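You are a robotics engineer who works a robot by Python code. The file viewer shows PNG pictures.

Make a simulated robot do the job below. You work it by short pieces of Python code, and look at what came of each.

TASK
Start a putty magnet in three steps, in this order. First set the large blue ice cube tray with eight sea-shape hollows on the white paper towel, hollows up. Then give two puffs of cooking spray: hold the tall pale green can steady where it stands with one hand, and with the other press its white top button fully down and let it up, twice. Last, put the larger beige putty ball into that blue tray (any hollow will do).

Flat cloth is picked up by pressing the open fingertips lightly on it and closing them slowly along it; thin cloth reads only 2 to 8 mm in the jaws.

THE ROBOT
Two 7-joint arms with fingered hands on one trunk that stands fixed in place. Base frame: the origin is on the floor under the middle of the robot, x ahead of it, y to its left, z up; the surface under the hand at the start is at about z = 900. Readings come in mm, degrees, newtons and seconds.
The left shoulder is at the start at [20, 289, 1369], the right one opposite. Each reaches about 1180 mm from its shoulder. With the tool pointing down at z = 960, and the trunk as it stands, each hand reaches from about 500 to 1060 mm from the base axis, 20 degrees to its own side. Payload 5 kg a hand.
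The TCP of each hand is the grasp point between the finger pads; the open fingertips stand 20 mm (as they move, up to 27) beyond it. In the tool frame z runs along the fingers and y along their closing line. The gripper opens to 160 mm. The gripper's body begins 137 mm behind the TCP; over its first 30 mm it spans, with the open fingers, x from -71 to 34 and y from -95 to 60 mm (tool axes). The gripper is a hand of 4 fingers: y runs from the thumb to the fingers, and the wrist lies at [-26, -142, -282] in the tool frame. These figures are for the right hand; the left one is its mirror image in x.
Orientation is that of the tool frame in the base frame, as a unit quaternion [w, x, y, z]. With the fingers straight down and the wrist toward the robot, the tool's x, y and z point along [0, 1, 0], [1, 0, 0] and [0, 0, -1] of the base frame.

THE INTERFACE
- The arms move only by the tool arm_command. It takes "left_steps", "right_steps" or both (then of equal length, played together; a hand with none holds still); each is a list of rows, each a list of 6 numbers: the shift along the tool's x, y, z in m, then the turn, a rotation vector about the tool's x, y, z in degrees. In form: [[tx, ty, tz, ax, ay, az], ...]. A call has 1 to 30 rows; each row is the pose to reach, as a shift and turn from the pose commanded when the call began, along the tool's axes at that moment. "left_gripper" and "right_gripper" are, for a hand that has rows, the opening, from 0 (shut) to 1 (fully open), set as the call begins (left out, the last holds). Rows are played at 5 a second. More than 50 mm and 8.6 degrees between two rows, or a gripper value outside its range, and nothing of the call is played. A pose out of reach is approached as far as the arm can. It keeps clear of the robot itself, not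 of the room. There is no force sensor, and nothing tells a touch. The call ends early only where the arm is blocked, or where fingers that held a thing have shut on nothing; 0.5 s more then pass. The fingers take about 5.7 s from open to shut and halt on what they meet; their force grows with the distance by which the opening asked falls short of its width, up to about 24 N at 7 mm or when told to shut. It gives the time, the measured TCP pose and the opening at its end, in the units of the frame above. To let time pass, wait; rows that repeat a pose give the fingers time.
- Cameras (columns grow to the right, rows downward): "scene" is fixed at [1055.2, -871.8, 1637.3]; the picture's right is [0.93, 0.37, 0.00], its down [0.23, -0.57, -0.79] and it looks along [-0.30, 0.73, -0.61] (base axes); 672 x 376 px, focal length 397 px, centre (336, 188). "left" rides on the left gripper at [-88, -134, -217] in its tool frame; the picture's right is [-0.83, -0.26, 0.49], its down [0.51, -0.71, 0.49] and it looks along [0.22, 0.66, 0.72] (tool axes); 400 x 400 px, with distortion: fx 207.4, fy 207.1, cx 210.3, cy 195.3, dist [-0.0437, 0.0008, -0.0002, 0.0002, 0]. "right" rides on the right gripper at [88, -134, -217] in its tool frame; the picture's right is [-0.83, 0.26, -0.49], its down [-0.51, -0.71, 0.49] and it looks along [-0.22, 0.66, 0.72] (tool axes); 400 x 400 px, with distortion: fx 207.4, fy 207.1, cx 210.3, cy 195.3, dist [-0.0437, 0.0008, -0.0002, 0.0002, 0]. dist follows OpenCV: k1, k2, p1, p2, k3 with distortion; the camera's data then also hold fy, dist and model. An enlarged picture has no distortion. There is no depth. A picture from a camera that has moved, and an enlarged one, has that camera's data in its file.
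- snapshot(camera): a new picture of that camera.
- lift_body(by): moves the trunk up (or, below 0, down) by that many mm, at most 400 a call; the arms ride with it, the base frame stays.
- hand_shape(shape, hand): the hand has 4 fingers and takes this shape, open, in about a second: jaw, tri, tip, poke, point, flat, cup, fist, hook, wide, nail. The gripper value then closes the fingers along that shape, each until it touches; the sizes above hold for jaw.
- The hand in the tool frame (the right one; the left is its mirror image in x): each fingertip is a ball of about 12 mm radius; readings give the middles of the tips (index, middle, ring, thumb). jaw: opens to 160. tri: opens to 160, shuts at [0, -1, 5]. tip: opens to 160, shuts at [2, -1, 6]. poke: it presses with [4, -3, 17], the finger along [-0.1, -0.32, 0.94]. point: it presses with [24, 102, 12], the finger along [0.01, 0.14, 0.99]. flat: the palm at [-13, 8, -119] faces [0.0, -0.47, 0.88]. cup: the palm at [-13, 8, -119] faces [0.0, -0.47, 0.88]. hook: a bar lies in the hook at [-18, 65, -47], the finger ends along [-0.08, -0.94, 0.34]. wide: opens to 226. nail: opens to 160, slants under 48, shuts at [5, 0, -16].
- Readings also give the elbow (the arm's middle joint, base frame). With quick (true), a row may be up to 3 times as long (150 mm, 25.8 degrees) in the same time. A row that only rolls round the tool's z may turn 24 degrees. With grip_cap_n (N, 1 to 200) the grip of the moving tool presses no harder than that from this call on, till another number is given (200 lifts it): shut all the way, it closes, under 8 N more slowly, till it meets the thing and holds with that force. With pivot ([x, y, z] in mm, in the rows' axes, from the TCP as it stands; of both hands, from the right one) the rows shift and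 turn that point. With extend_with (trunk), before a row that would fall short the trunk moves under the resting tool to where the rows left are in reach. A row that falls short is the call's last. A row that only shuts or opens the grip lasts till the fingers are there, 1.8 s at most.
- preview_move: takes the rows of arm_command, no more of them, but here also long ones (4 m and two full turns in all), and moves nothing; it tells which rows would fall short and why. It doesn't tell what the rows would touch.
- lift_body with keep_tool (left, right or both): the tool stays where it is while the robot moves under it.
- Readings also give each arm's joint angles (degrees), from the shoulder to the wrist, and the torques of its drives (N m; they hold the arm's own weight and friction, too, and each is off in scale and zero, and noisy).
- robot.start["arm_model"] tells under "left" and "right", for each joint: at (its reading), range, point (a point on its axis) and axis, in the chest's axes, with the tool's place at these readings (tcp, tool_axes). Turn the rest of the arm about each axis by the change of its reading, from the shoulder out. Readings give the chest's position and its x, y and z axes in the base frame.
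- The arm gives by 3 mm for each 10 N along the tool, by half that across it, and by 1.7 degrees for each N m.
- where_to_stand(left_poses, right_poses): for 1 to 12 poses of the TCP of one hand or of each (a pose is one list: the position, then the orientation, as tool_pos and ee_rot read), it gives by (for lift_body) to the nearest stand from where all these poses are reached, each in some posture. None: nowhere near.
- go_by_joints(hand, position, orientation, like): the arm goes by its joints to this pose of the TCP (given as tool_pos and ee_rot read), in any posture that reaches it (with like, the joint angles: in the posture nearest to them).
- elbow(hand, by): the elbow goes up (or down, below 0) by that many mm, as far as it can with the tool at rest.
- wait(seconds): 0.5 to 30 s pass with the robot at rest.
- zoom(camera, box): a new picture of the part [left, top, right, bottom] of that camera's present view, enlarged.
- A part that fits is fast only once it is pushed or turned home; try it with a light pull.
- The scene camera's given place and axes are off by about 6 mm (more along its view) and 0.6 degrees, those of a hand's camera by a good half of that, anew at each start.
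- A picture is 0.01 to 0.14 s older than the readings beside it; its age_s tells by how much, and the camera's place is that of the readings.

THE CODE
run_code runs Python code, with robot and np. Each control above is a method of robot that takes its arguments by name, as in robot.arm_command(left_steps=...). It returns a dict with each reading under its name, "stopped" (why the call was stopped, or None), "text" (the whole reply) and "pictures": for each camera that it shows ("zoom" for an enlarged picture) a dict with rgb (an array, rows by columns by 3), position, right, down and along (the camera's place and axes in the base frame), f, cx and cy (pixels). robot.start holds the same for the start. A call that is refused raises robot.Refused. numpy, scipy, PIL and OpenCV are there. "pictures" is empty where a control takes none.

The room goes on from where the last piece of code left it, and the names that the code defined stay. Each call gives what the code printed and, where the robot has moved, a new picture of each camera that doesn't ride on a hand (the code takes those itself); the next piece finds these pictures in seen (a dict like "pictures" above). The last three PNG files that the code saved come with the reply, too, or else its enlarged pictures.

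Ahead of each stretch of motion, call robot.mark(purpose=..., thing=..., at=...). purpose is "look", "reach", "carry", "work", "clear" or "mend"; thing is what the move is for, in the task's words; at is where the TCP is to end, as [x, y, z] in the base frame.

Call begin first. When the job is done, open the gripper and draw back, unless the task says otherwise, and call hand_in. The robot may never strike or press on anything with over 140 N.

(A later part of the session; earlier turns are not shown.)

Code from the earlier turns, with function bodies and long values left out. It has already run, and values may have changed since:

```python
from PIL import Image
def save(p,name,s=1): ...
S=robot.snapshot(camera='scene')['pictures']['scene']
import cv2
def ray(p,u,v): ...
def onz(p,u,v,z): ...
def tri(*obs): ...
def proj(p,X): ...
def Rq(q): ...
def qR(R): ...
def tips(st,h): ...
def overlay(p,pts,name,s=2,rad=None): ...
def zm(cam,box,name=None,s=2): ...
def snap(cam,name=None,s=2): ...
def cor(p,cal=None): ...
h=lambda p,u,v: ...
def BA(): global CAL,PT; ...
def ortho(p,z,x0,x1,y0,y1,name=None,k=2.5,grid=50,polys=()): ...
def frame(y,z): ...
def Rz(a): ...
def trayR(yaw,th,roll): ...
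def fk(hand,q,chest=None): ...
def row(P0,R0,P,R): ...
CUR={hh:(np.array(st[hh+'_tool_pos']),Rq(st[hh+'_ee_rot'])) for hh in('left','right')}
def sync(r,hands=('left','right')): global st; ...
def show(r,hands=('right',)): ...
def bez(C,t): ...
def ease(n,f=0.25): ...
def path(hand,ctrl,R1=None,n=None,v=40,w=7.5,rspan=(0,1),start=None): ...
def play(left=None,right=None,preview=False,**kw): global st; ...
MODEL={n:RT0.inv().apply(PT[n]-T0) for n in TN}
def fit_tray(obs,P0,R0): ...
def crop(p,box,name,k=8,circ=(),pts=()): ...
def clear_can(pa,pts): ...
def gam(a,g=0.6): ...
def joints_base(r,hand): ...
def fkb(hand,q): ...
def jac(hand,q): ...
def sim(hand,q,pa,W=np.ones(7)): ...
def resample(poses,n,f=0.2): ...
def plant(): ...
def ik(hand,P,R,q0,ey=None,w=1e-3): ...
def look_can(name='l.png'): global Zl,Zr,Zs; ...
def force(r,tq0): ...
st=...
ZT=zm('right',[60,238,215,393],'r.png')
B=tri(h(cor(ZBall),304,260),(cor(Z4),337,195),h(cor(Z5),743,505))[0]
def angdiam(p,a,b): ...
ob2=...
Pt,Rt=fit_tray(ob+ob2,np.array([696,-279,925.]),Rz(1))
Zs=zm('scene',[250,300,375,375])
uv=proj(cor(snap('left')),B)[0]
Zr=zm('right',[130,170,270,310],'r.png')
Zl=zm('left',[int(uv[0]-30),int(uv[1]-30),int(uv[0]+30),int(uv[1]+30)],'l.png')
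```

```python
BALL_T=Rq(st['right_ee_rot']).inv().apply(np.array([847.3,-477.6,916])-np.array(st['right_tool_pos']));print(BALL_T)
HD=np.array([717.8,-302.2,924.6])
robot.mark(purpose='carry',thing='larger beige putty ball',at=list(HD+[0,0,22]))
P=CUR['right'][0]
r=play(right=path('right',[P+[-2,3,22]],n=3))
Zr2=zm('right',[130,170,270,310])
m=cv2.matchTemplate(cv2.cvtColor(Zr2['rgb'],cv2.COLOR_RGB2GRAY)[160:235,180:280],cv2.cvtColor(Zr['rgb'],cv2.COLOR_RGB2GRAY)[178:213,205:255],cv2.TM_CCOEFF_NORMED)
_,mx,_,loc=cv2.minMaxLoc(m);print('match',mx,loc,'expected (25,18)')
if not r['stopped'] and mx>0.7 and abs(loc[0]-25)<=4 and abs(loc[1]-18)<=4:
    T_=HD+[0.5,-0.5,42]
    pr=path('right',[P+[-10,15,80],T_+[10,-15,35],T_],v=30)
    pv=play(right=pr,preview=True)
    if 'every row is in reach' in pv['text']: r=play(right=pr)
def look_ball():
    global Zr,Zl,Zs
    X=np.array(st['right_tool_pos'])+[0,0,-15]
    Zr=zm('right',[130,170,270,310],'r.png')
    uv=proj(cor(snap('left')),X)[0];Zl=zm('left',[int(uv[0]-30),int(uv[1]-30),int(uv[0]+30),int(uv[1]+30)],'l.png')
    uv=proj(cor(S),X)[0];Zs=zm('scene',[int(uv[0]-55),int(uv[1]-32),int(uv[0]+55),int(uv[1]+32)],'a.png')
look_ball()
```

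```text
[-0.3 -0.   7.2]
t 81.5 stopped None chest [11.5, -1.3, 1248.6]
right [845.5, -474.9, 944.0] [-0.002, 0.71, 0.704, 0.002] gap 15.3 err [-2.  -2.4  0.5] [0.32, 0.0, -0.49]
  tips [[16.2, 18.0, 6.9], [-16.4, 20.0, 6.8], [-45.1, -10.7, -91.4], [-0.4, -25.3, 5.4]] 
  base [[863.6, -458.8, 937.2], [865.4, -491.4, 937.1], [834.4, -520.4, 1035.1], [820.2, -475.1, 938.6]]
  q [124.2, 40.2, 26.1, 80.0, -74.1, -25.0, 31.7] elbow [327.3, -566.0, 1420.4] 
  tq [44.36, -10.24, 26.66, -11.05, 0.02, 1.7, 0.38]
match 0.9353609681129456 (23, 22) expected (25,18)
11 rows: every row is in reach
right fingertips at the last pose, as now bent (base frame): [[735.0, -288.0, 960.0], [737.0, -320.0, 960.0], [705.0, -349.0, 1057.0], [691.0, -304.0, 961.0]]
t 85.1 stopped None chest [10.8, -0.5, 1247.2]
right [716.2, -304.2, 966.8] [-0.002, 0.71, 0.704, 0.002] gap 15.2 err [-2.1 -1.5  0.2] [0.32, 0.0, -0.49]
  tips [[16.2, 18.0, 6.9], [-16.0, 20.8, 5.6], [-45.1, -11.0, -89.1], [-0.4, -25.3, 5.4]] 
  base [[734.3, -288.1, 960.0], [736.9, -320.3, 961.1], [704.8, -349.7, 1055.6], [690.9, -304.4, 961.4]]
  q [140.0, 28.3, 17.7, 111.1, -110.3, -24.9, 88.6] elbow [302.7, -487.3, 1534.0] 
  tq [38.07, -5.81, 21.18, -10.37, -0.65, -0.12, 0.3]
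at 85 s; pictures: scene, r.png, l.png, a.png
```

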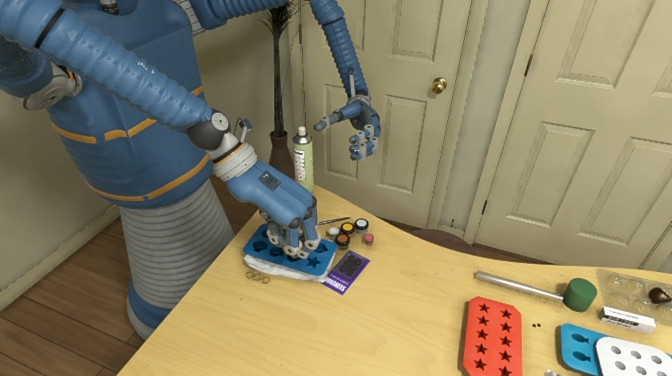

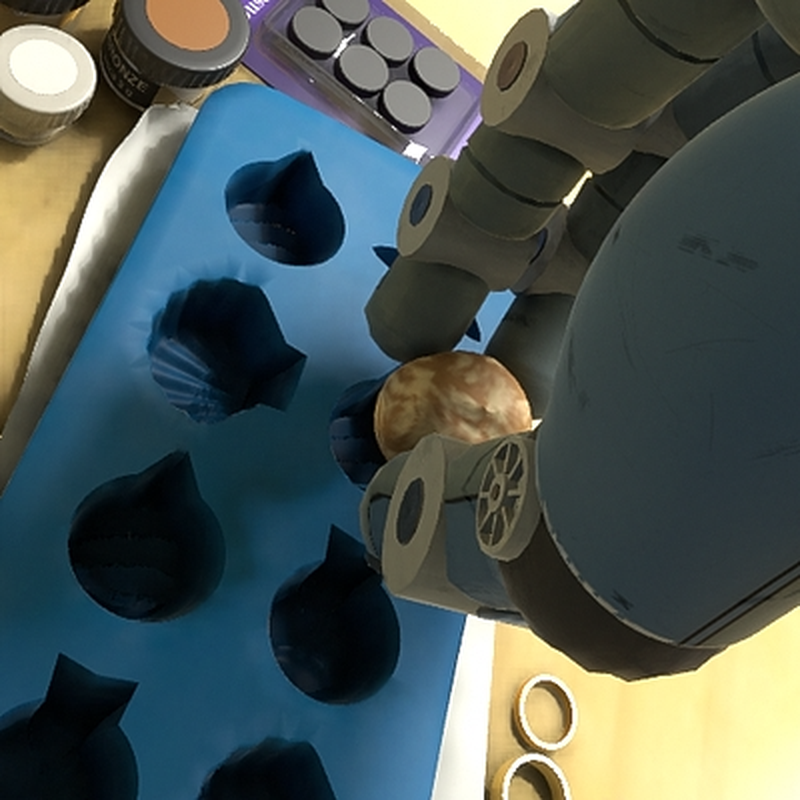

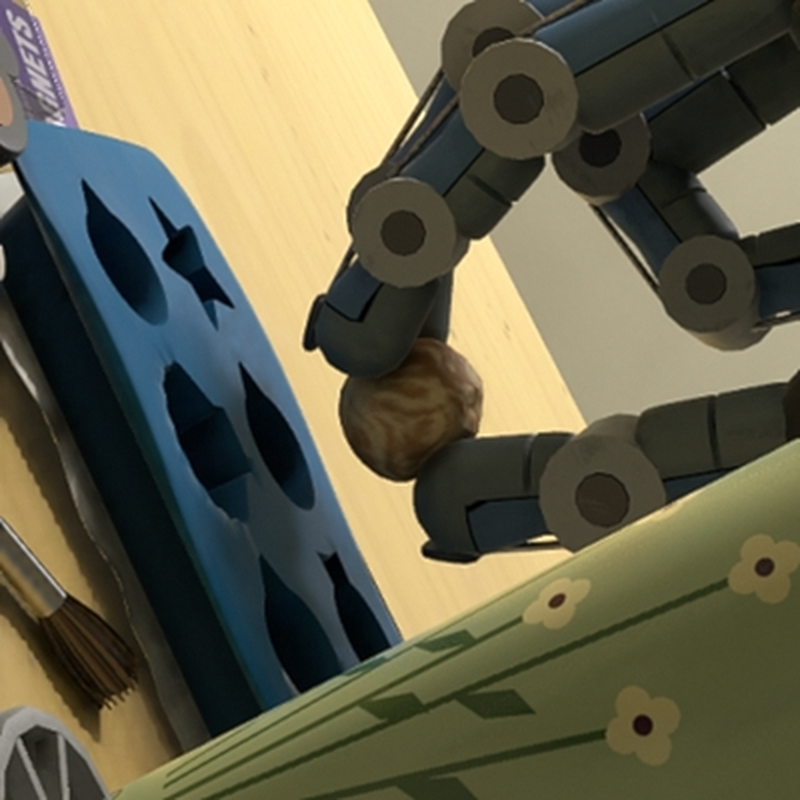

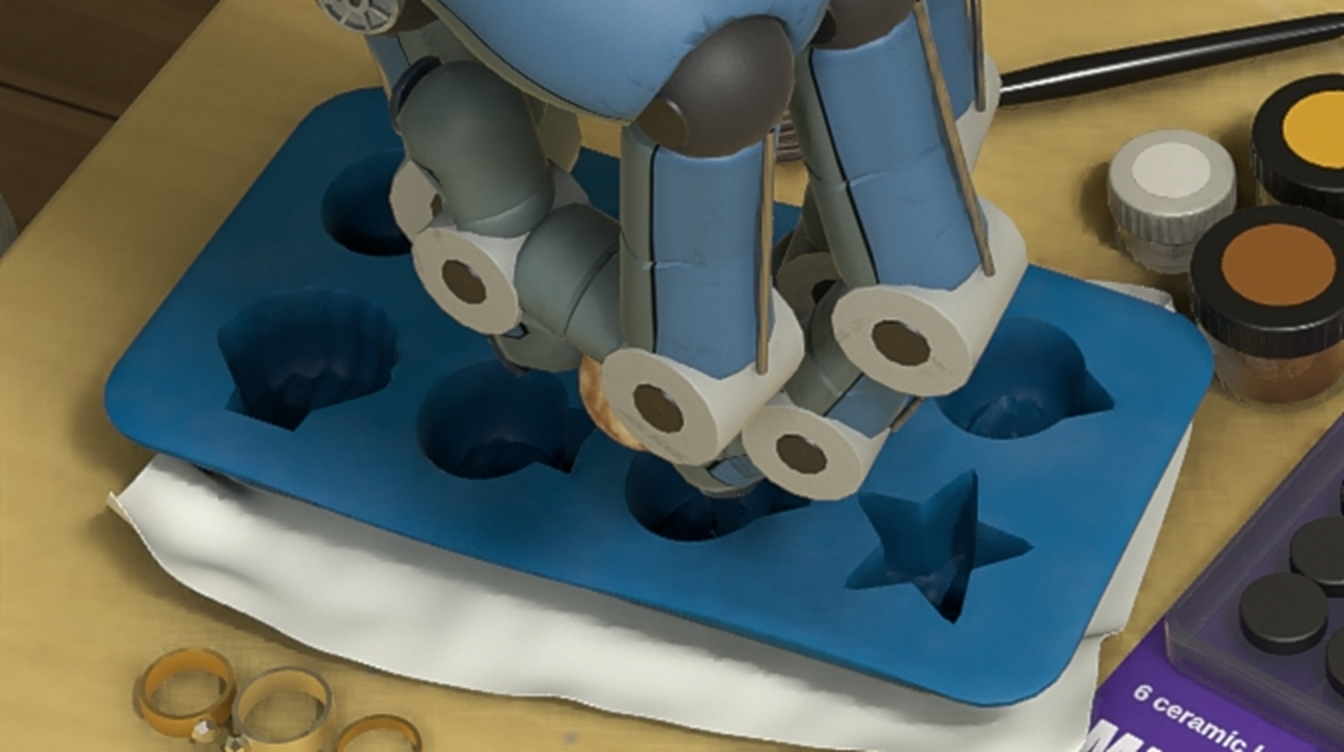

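```python
Pt0,Rt0=fit_tray(ob2,Pt,Rt)
HD_T=Rt0.inv().apply(onz(cor(ZT),*proj(cor(ZT),[718.2,-302.3,925])[0],Pt0[2])-Pt0);print(HD_T)
ob4=[(n,h(Zr,*uv)) for n,uv in dict(d4=(311,149),d2=(188,449),f2a=(331,523),sh3a=(285,411),sh3b=(307,356),f1a=(59,653),f1b=(138,683),s1=(372,247)).items()]
ob5=[(n,h(Zl,*uv)) for n,uv in dict(d4=(81,177),d3=(241,360),s2=(150,196)).items()]
Pt1,Rt1=fit_tray(ob4+ob5,Pt,Rt)
H1=Pt1+Rt1.apply(HD_T);Bn=tri(h(cor(Zr),453,421),h(cor(Zl),412,409));print(H1,Bn,H1-Bn[0],Bn[0]-st['right_tool_pos'])
print('thumb low',tri(h(cor(Zl),421,550),h(cor(Zr),370,552)))
```

```text
tray [ 696.1 -281.5  924.5] ZYX [1.1 0.7 0.1] rms 0.4
[ 21.8 -21.4   0.3]
tray [ 700.5 -282.8  915.5] ZYX [ 1.7 -2.5 -2.2] rms 0.57
[ 722.9 -303.5  917.5] (array([ 715.5, -305.8,  951.9]), array([0.2, 0.2])) [  7.4   2.3 -34.3] [ -0.7  -1.6 -14.9]
thumb low (array([ 684.4, -300. ,  939.9]), array([1., 1.]))
at 85 s; pictures: none, as the robot has not moved
```

```python
def ony(p,u,v,y):
    o,d=ray(cor(p),u/2,v/2);return o+d*(y-o[1])/d[1]
d3w=Pt0+Rt0.apply(MODEL['d3']);H0=Pt0+Rt0.apply(HD_T)
bias_l=ony(Zl,241,360,d3w[1])-d3w;bl=ony(Zl,412,409,-304)-bias_l;print('left',bias_l,bl,H0-bl)
bias_r=np.mean([onz(cor(p),u,v,(Pt0+Rt0.apply(MODEL[n]))[2])-(Pt0+Rt0.apply(MODEL[n])) for n,(p,u,v) in ob4],0)
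br=onz(cor(Zr),453/2,421/2,bl[2])-bias_r;print('right',bias_r,br,H0-br)
print('thumb nail',ony(Zl,421,550,-303)-bias_l,'index nail',ony(Zl,304,347,-288)-bias_l,'ball bottom',ony(Zl,349,445,-304)-bias_l)
```

```text
left [ 4.5  0.  -4.9] [ 710.9 -304.   957.4] [  7.4   1.6 -32.9]
right [0.5 0.6 0. ] [ 711.6 -304.1  957.4] [  6.8   1.6 -32.9]
thumb nail [ 681.1 -303.   944.4] index nail [ 733.3 -288.   944.5] ball bottom [ 710.6 -304.   939.5]
at 85 s; pictures: none, as the robot has not moved
```

```python
P=CUR['right'][0]
r=play(right=path('right',[P+[6.5,1.6,-4],P+[6.5,1.6,-19.5]],n=4))
look_ball()
```

```text
t 86.4 stopped None chest [11.0, -0.5, 1247.2]
right [722.3, -302.4, 947.7] [-0.002, 0.71, 0.704, 0.002] gap 15.2 err [-2.5 -1.3  0.6] [0.32, 0.0, -0.49]
  tips [[16.2, 18.0, 6.9], [-16.0, 20.8, 5.6], [-45.1, -11.0, -89.1], [-0.4, -25.3, 5.4]] 
  base [[740.4, -286.3, 940.9], [743.0, -318.5, 942.0], [710.9, -347.9, 1036.5], [697.0, -302.6, 942.3]]
  q [137.0, 28.6, 18.8, 109.8, -113.6, -25.5, 90.9] elbow [313.8, -493.1, 1516.9] 
  tq [39.01, -4.59, 22.01, -10.46, -0.7, -0.3, 0.43]
at 86 s; pictures: scene, r.png, l.png, a.png
```

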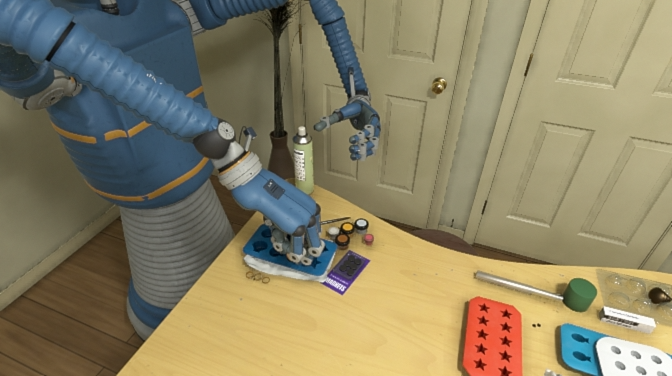

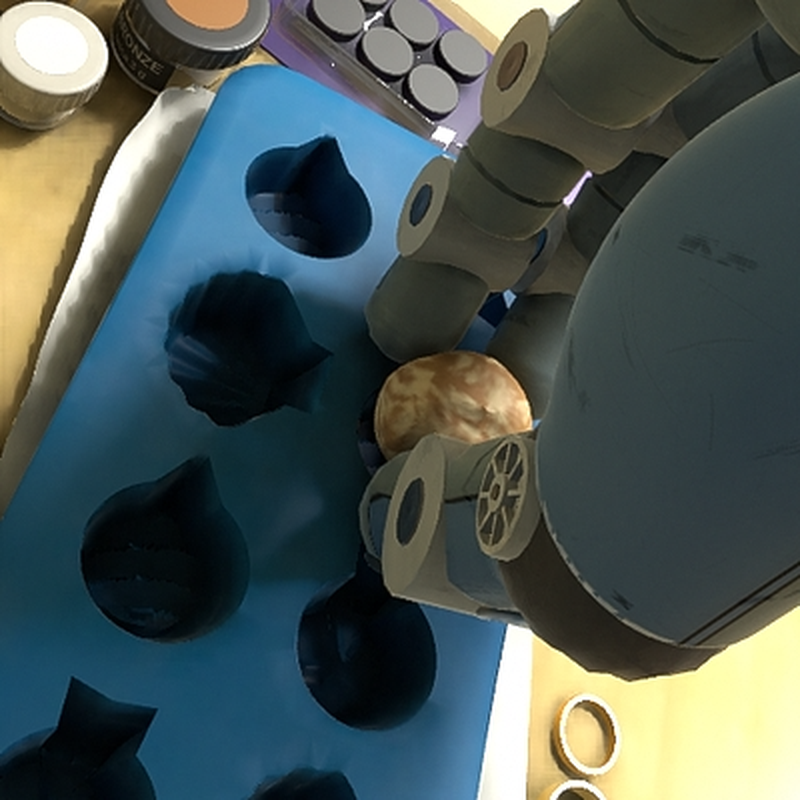

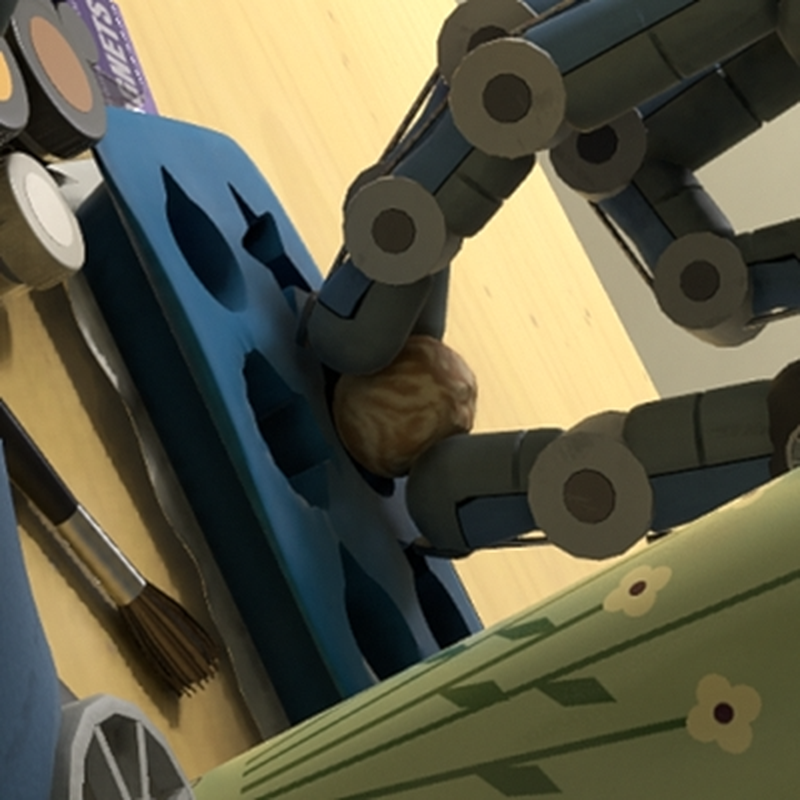

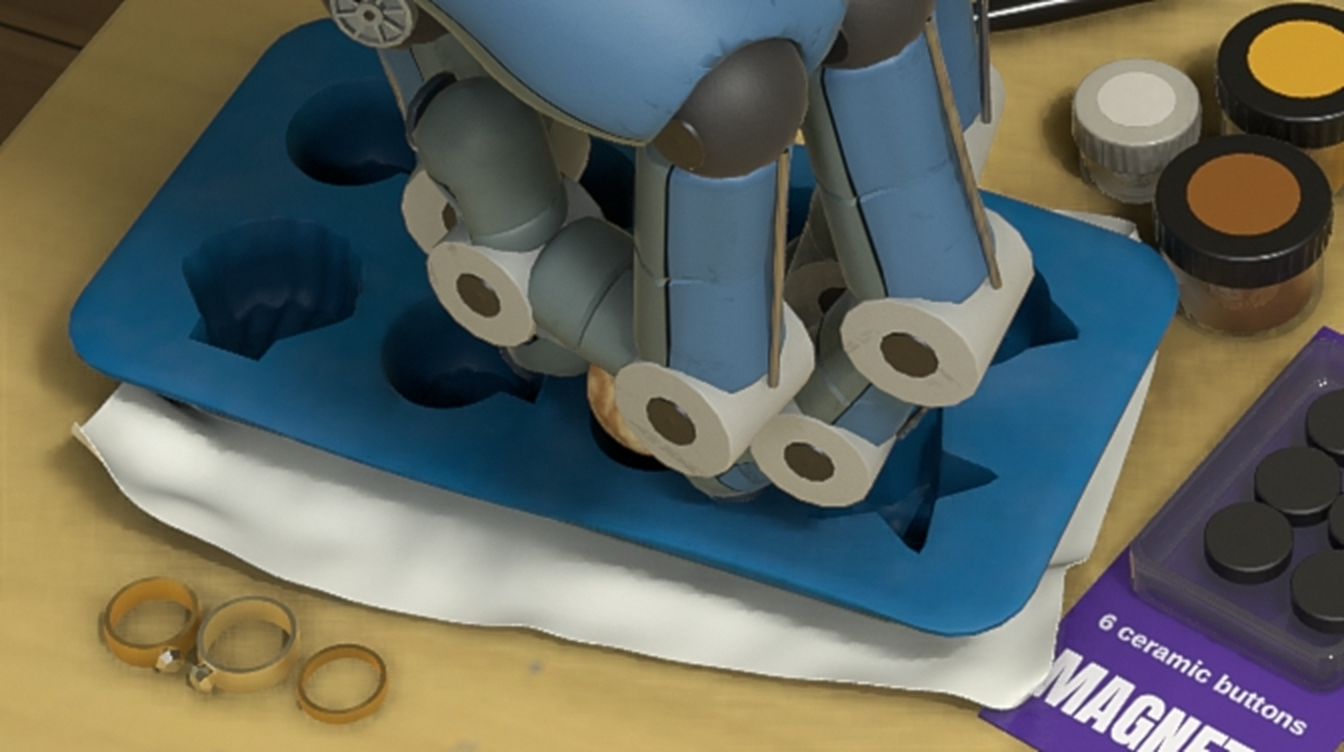

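```python
P=CUR['right'][0]
robot.mark(purpose='clear',thing='larger beige putty ball',at=list(P+[0,0,35]))
r=play(right=[CUR['right']]*5+path('right',[P+[0,0,35]],n=3),right_gripper=0.3)
X=H0+[0,0,15]
Zr=zm('right',[130,170,270,310],'r.png')
uv=proj(cor(snap('left')),X)[0];Zl=zm('left',[int(uv[0]-30),int(uv[1]-30),int(uv[0]+30),int(uv[1]+30)],'l.png')
Zs=zm('scene',[235,218,345,285],'a.png')
```

```text
t 89.1 stopped None chest [10.7, -0.2, 1247.2]
right [723.1, -303.6, 981.0] [-0.002, 0.71, 0.704, 0.002] gap 47.1 err [-1.7 -2.5 -1.1] [0.32, 0.0, -0.49]
  tips [[15.5, 35.9, 6.9], [-15.2, 35.7, 5.8], [-45.6, -10.4, -85.4], [0.3, -37.5, 4.0]] 
  base [[759.1, -288.4, 974.2], [758.7, -319.1, 975.1], [712.3, -349.6, 1066.1], [685.6, -303.0, 977.0]]
  q [141.3, 26.9, 17.0, 109.9, -105.0, -23.6, 84.6] elbow [296.8, -482.5, 1542.1] 
  tq [38.96, -5.03, 19.74, -11.36, -0.59, 0.07, 0.48]
at 89 s; pictures: scene, r.png, l.png, a.png
```

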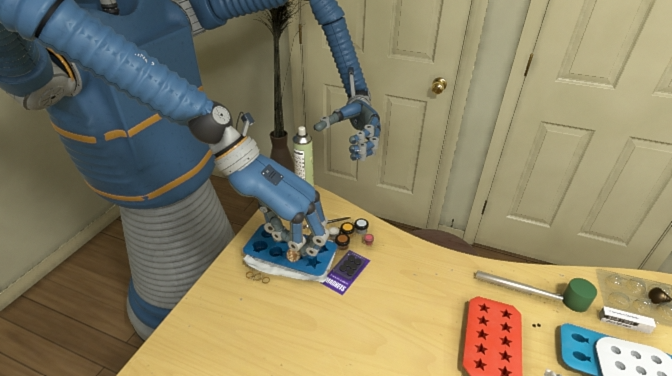

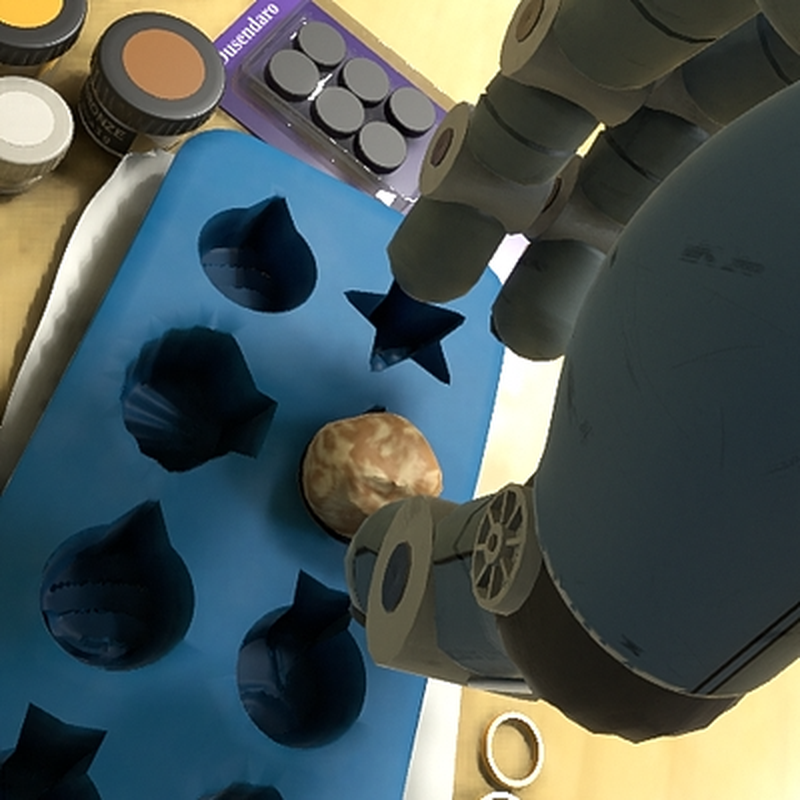

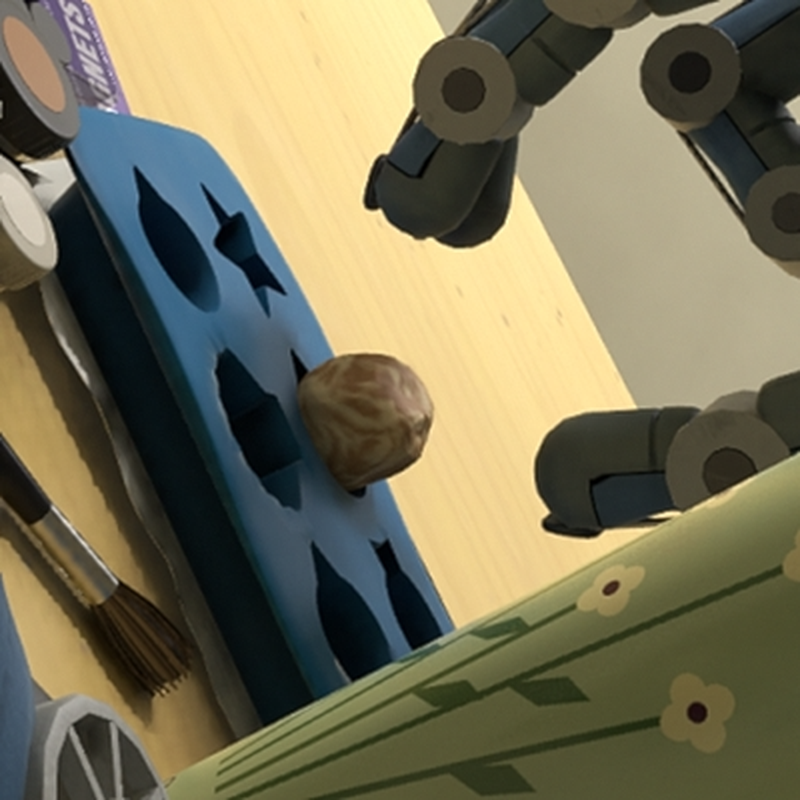

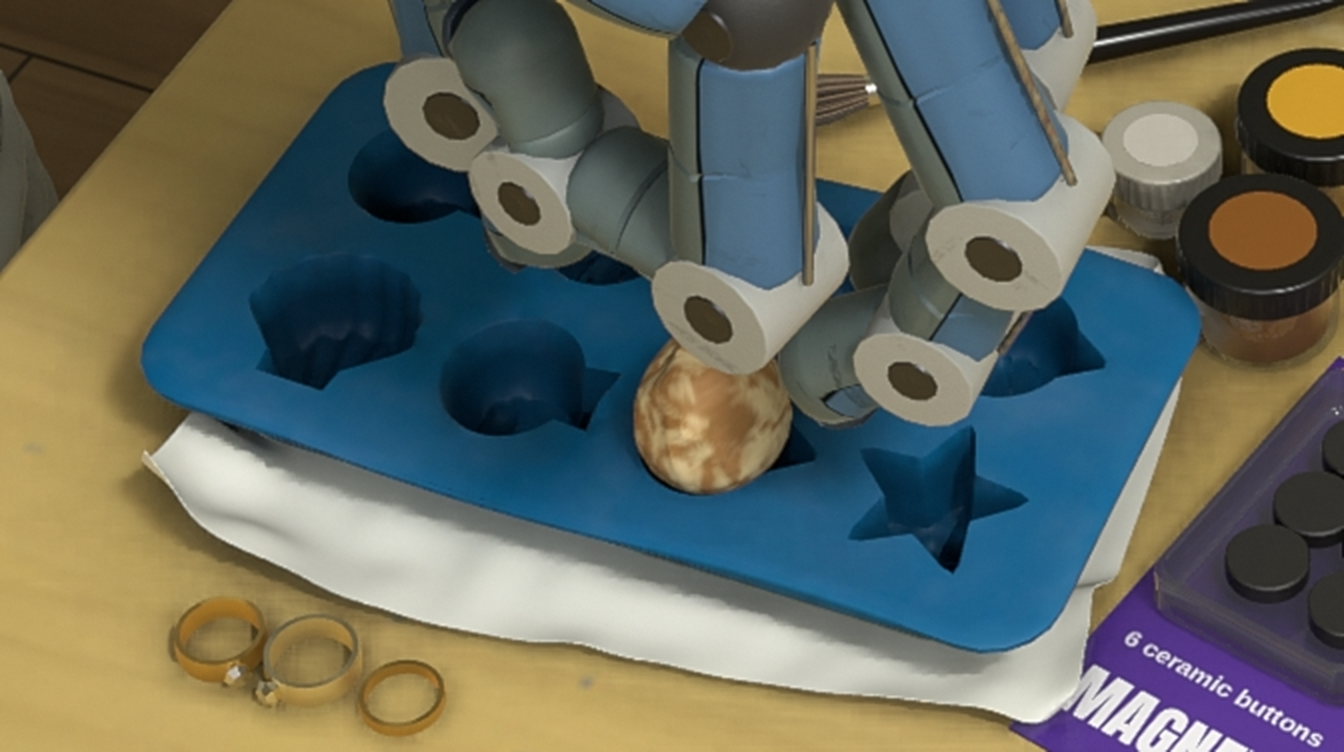

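```python
P=CUR['right'][0]
robot.mark(purpose='work',thing='larger beige putty ball',at=[721,-302.4,951])
p1=path('right',[P+[-1.3,0.3,-6]],n=7);p2=path('right',[np.r_[P[:2]+[-1.3,0.3],951]],n=6,start=p1[-1])
tq0=np.array(st['right_joint torques'])
r=play(right=p1+p2,right_gripper=0.02);print(force(r,tq0))
def look3():
    global Zr,Zl,Zs
    Zr=zm('right',[130,170,270,310],'r.png')
    Zl=zm('left',[int(uv[0]-30),int(uv[1]-30),int(uv[0]+30),int(uv[1]+30)],'l.png')
    Zs=zm('scene',[235,218,345,285],'a.png')
look3()
```

```text
t 93.5 stopped None chest [9.3, -0.3, 1247.9]
right [723.0, -302.8, 954.6] [-0.002, 0.71, 0.704, 0.002] gap 3.8 err [-0.5 -2.   3.6] [0.32, 0.0, -0.49]
  tips [[15.1, 14.0, 5.1], [-15.1, 13.3, 6.2], [-45.0, -11.3, -87.3], [0.3, -15.6, 4.9]] 
  base [[737.1, -287.8, 949.6], [736.2, -318.0, 948.3], [711.3, -348.2, 1041.6], [707.4, -302.3, 949.7]]
  q [137.9, 28.1, 18.4, 109.9, -112.0, -25.0, 90.0] elbow [312.0, -491.1, 1519.6] 
  tq [35.23, -5.5, 18.23, -9.16, -0.46, -0.22, 0.37]
[-0.7  0.4 -5.1]
at 94 s; pictures: scene, r.png, l.png, a.png
```

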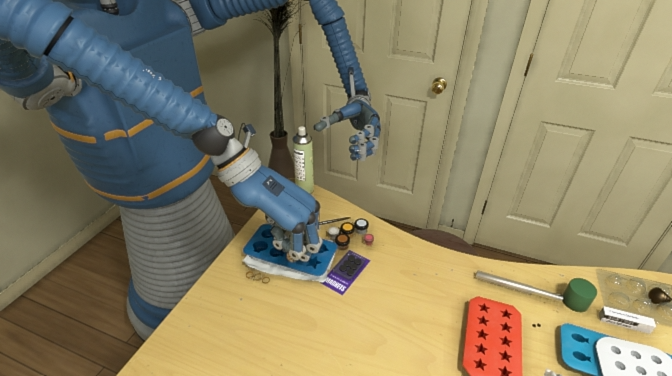

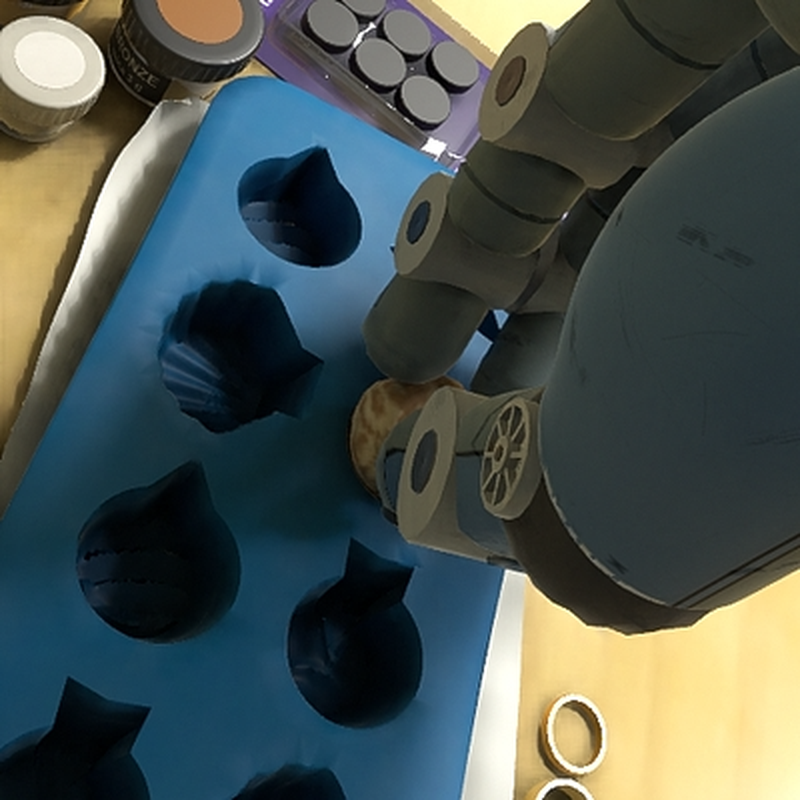

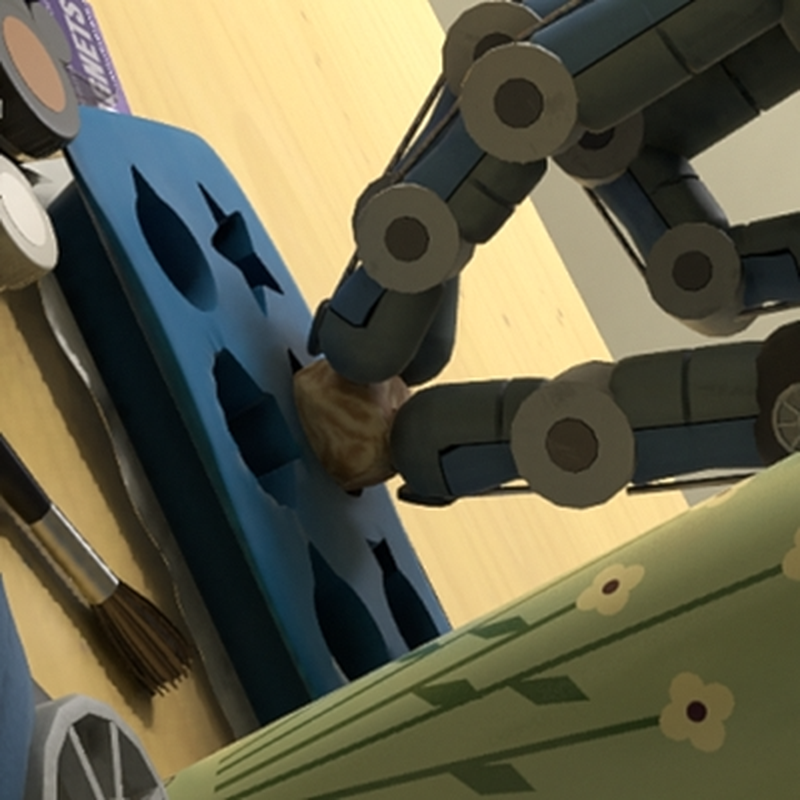

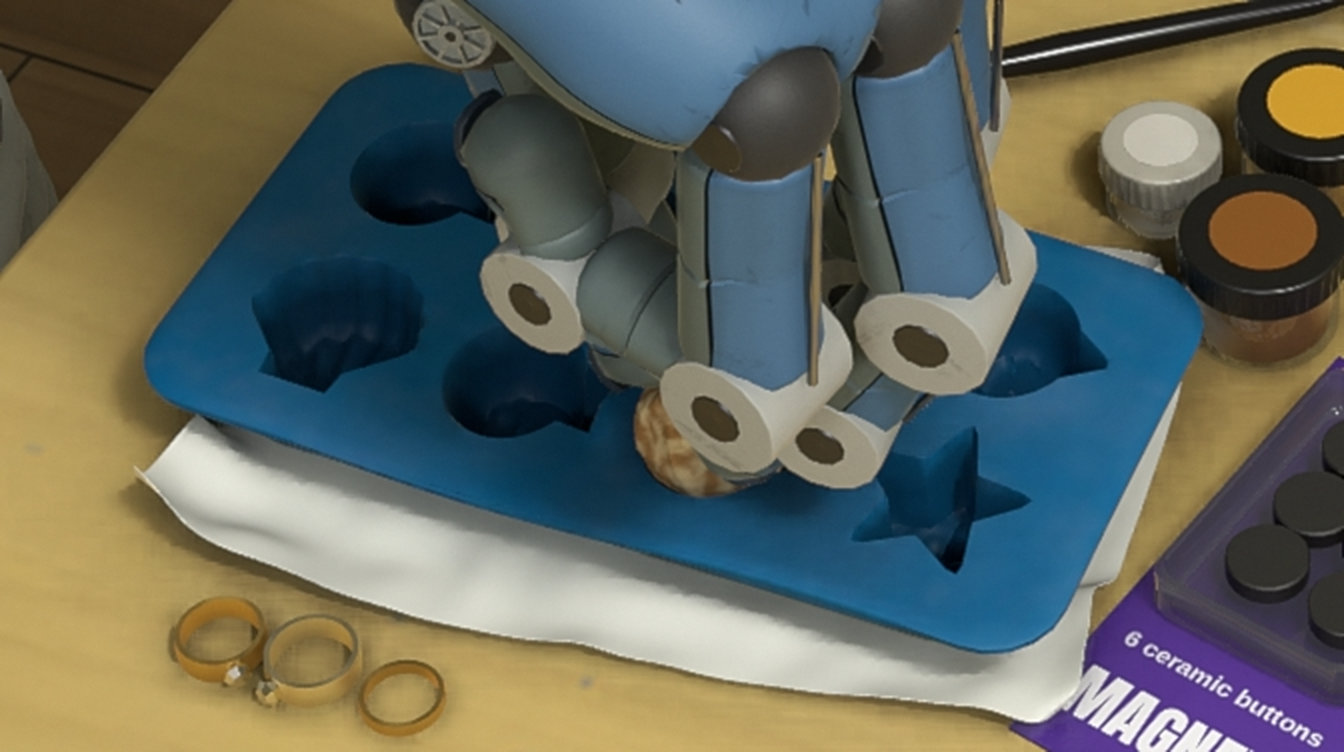

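```python
P=CUR['right'][0]
r=play(right=path('right',[P+[-0.5,0.5,-5.5]],n=3));print(force(r,tq0))
look3()
```

```text
t 94.5 stopped None chest [9.0, -0.1, 1247.9]
right [721.9, -301.2, 951.1] [-0.001, 0.71, 0.704, 0.002] gap 3.9 err [-1.1 -0.9  5.6] [0.24, -0.08, -0.49]
  tips [[15.0, 12.1, 5.6], [-15.1, 13.3, 6.2], [-45.0, -11.3, -87.3], [0.2, -16.5, 4.9]] 
  base [[734.1, -286.3, 945.6], [735.1, -316.4, 944.9], [710.1, -346.5, 1038.2], [705.4, -300.8, 946.2]]
  q [137.4, 28.4, 18.7, 109.9, -113.2, -25.4, 90.8] elbow [311.2, -490.2, 1520.1] 
  tq [32.66, -4.35, 17.24, -8.03, -0.42, -0.39, 0.36]
[-0.9 -0.  -8.5]
at 95 s; pictures: scene, r.png, l.png, a.png
```

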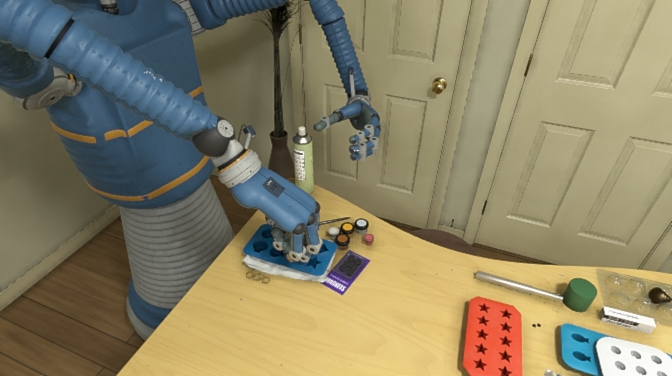

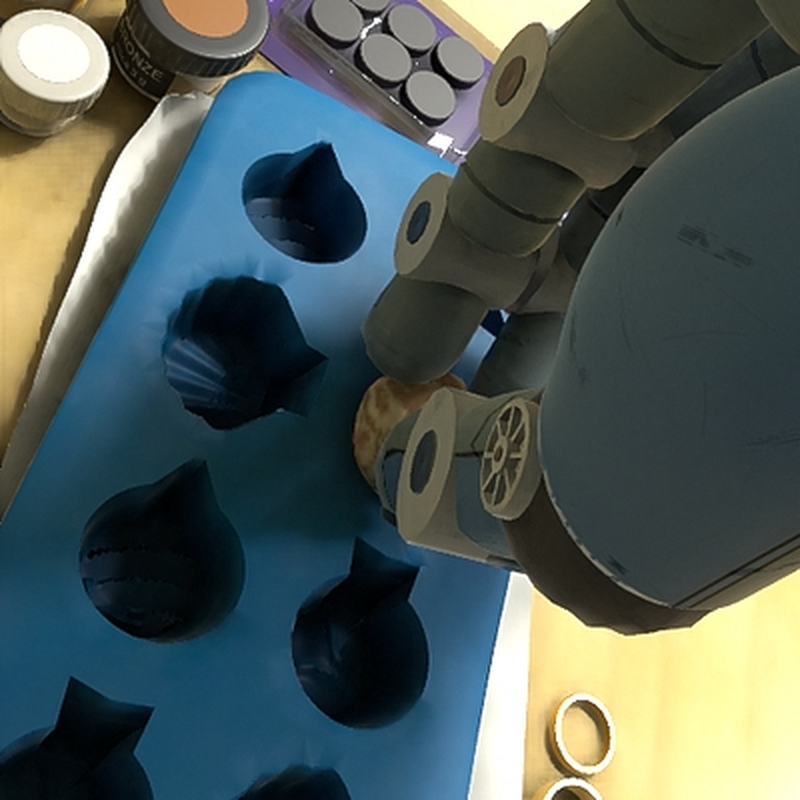

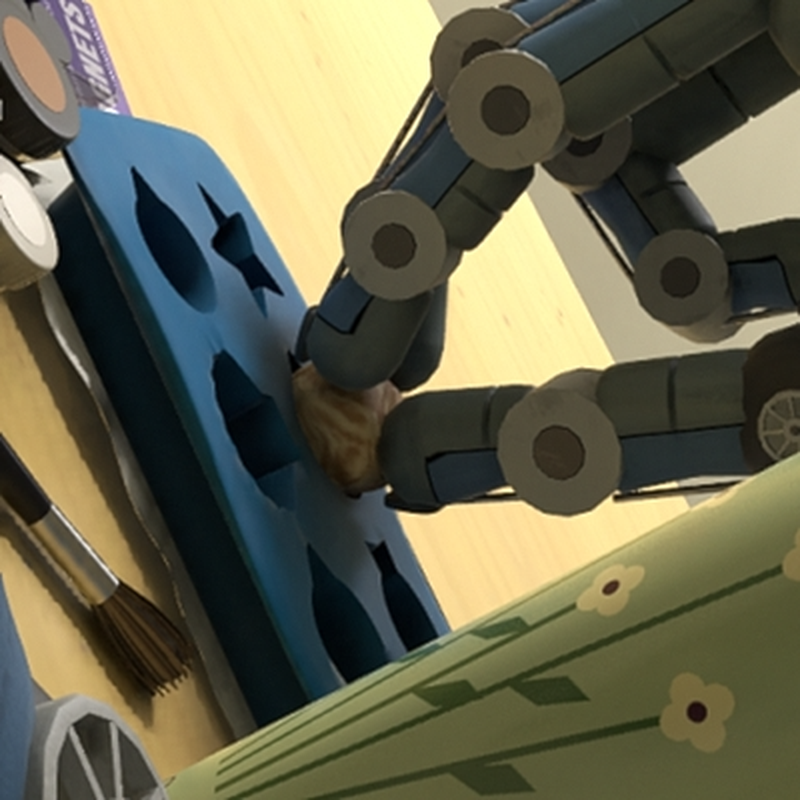

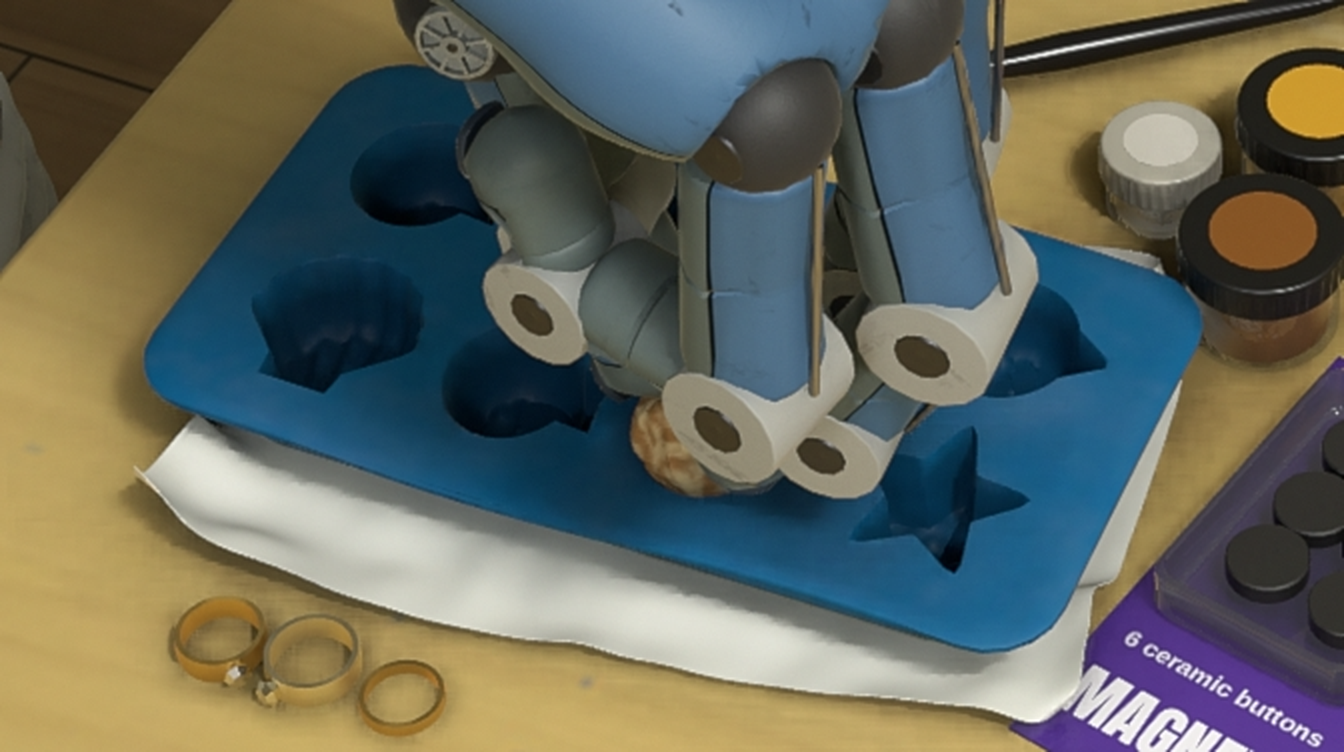

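```python
P=CUR['right'][0]
FIN=np.array([735,-310,1100.])
robot.mark(purpose='clear',thing='larger beige putty ball',at=list(FIN))
p1=[(P+[0,0,d],CUR['right'][1]) for d in (5,11,19,31,48)]
p2=[(P+(FIN-P)*[k*k,k*k,k],CUR['right'][1]) for k in (0.47,0.66,0.84,0.95,1.0)]
r=play(right=p1+p2,right_gripper=0.45)
look3();Zr=zm('right',[60,238,215,393],'r.png')
```

```text
t 97.0 stopped None chest [10.7, -1.1, 1247.4]
right [732.6, -311.5, 1100.9] [-0.003, 0.71, 0.704, 0.002] gap 73.0 err [-2.4 -1.5  0.9] [0.41, 0.08, -0.49]
  tips [[15.1, 47.4, 5.9], [-14.6, 48.3, 6.4], [-45.0, -11.3, -87.3], [0.5, -50.4, 5.3]] 
  base [[780.1, -296.8, 1095.0], [780.8, -326.5, 1094.3], [721.0, -357.0, 1187.9], [682.2, -310.5, 1095.7]]
  q [149.8, 29.6, 20.7, 105.1, -77.4, -31.1, 56.2] elbow [245.7, -500.3, 1574.9] 
  tq [37.16, -6.31, 21.73, -13.01, -0.73, 1.12, 0.35]
at 97 s; pictures: scene, l.png, a.png, r.png
```

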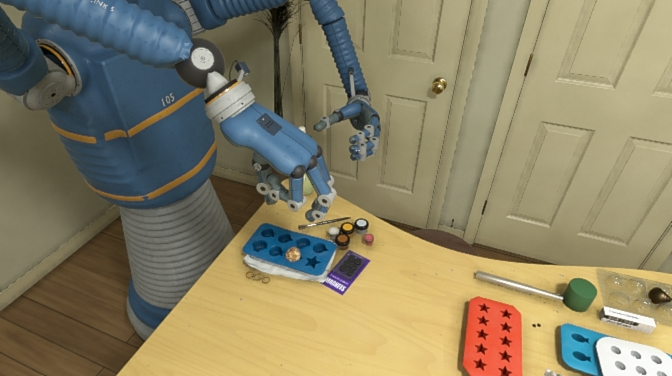

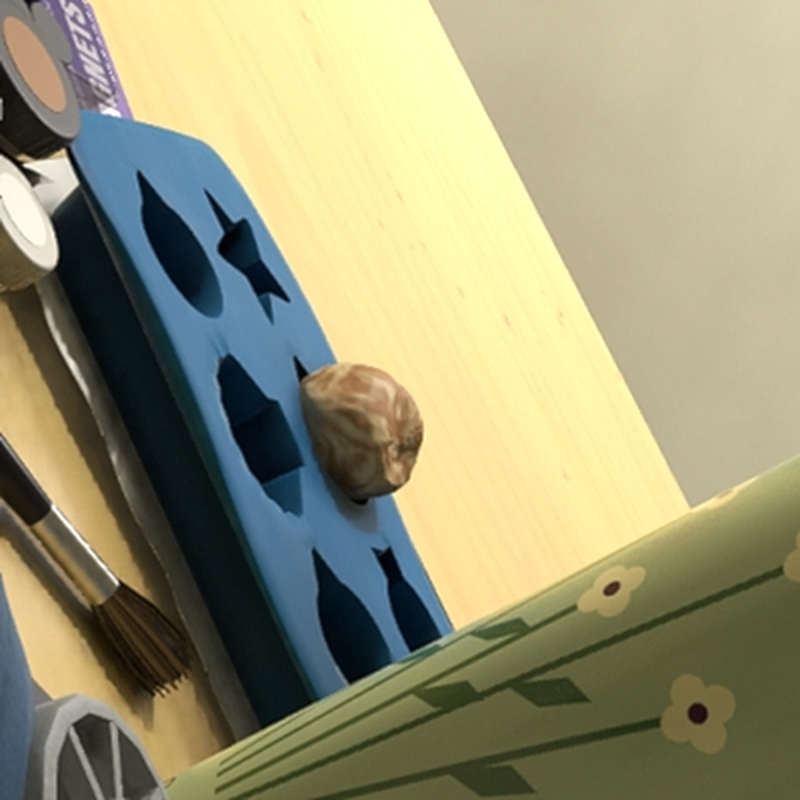

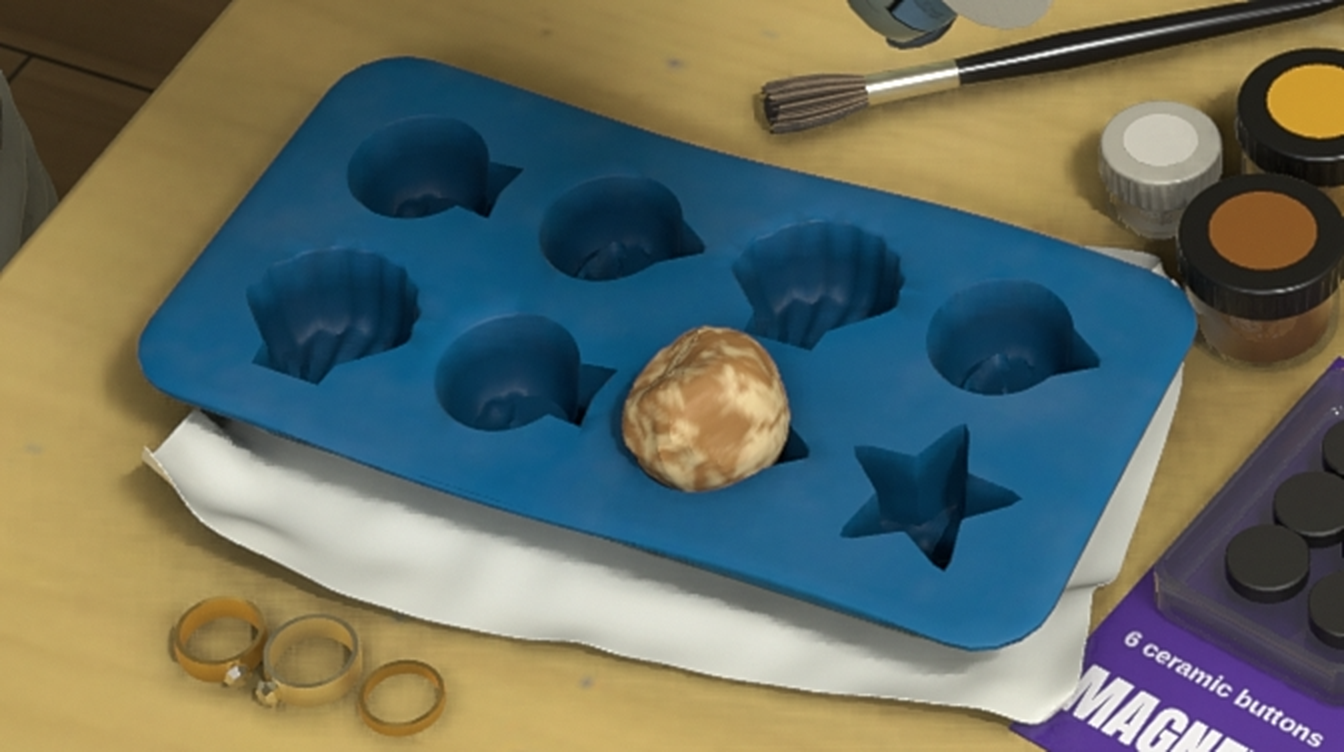

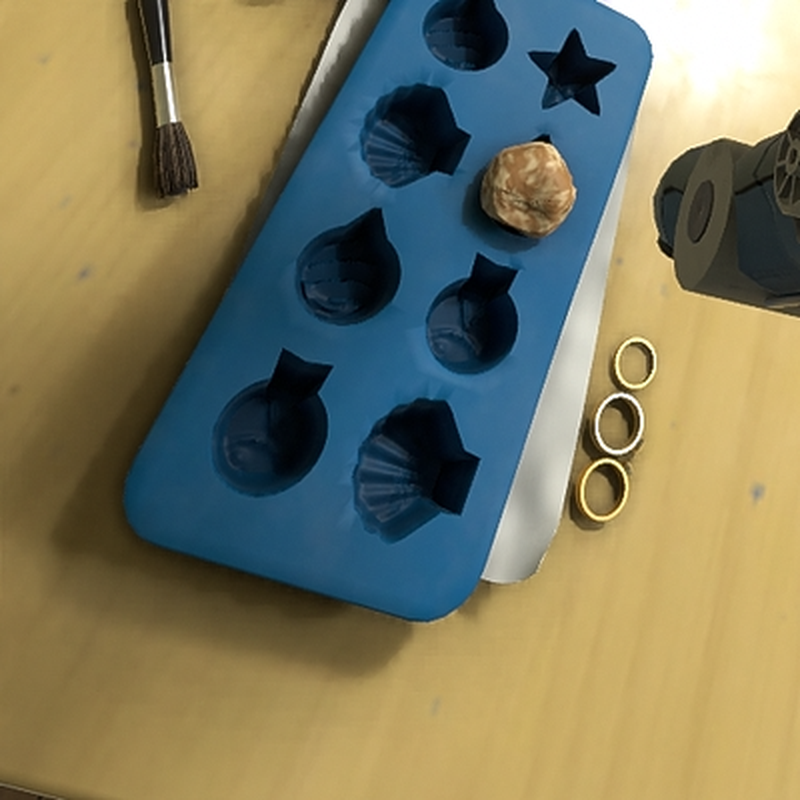

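```python
ZP=zm('scene',[235,0,369,75]);Image.fromarray(gam(ZP['rgb'],0.7)).resize((1344,752),Image.LANCZOS).save('a.png')
print({k:ZP[k] for k in('f','cx','cy')})
k=ZP['f']/S['f']*2
M=np.array([[k,0,2*ZP['cx']-k*S['cx']+(k-1)/2],[0,k,2*ZP['cy']-k*S['cy']+(k-1)/2]])
avg=((S['rgb'].astype(float)+robot.start['pictures']['scene']['rgb'])/2).astype(np.uint8)
Image.fromarray(gam(cv2.warpAffine(avg,M,(1344,752),flags=cv2.INTER_CUBIC),0.7)).save('b.png')
S3=snap('scene');Image.fromarray(gam(cv2.warpAffine(S3['rgb'],M,(1344,752),flags=cv2.INTER_CUBIC),0.7)).save('c.png')
```

```text
{'f': 1992.4, 'cx': 506.5, 'cy': 942.5}
at 97 s; pictures: a.png, b.png, c.png
```

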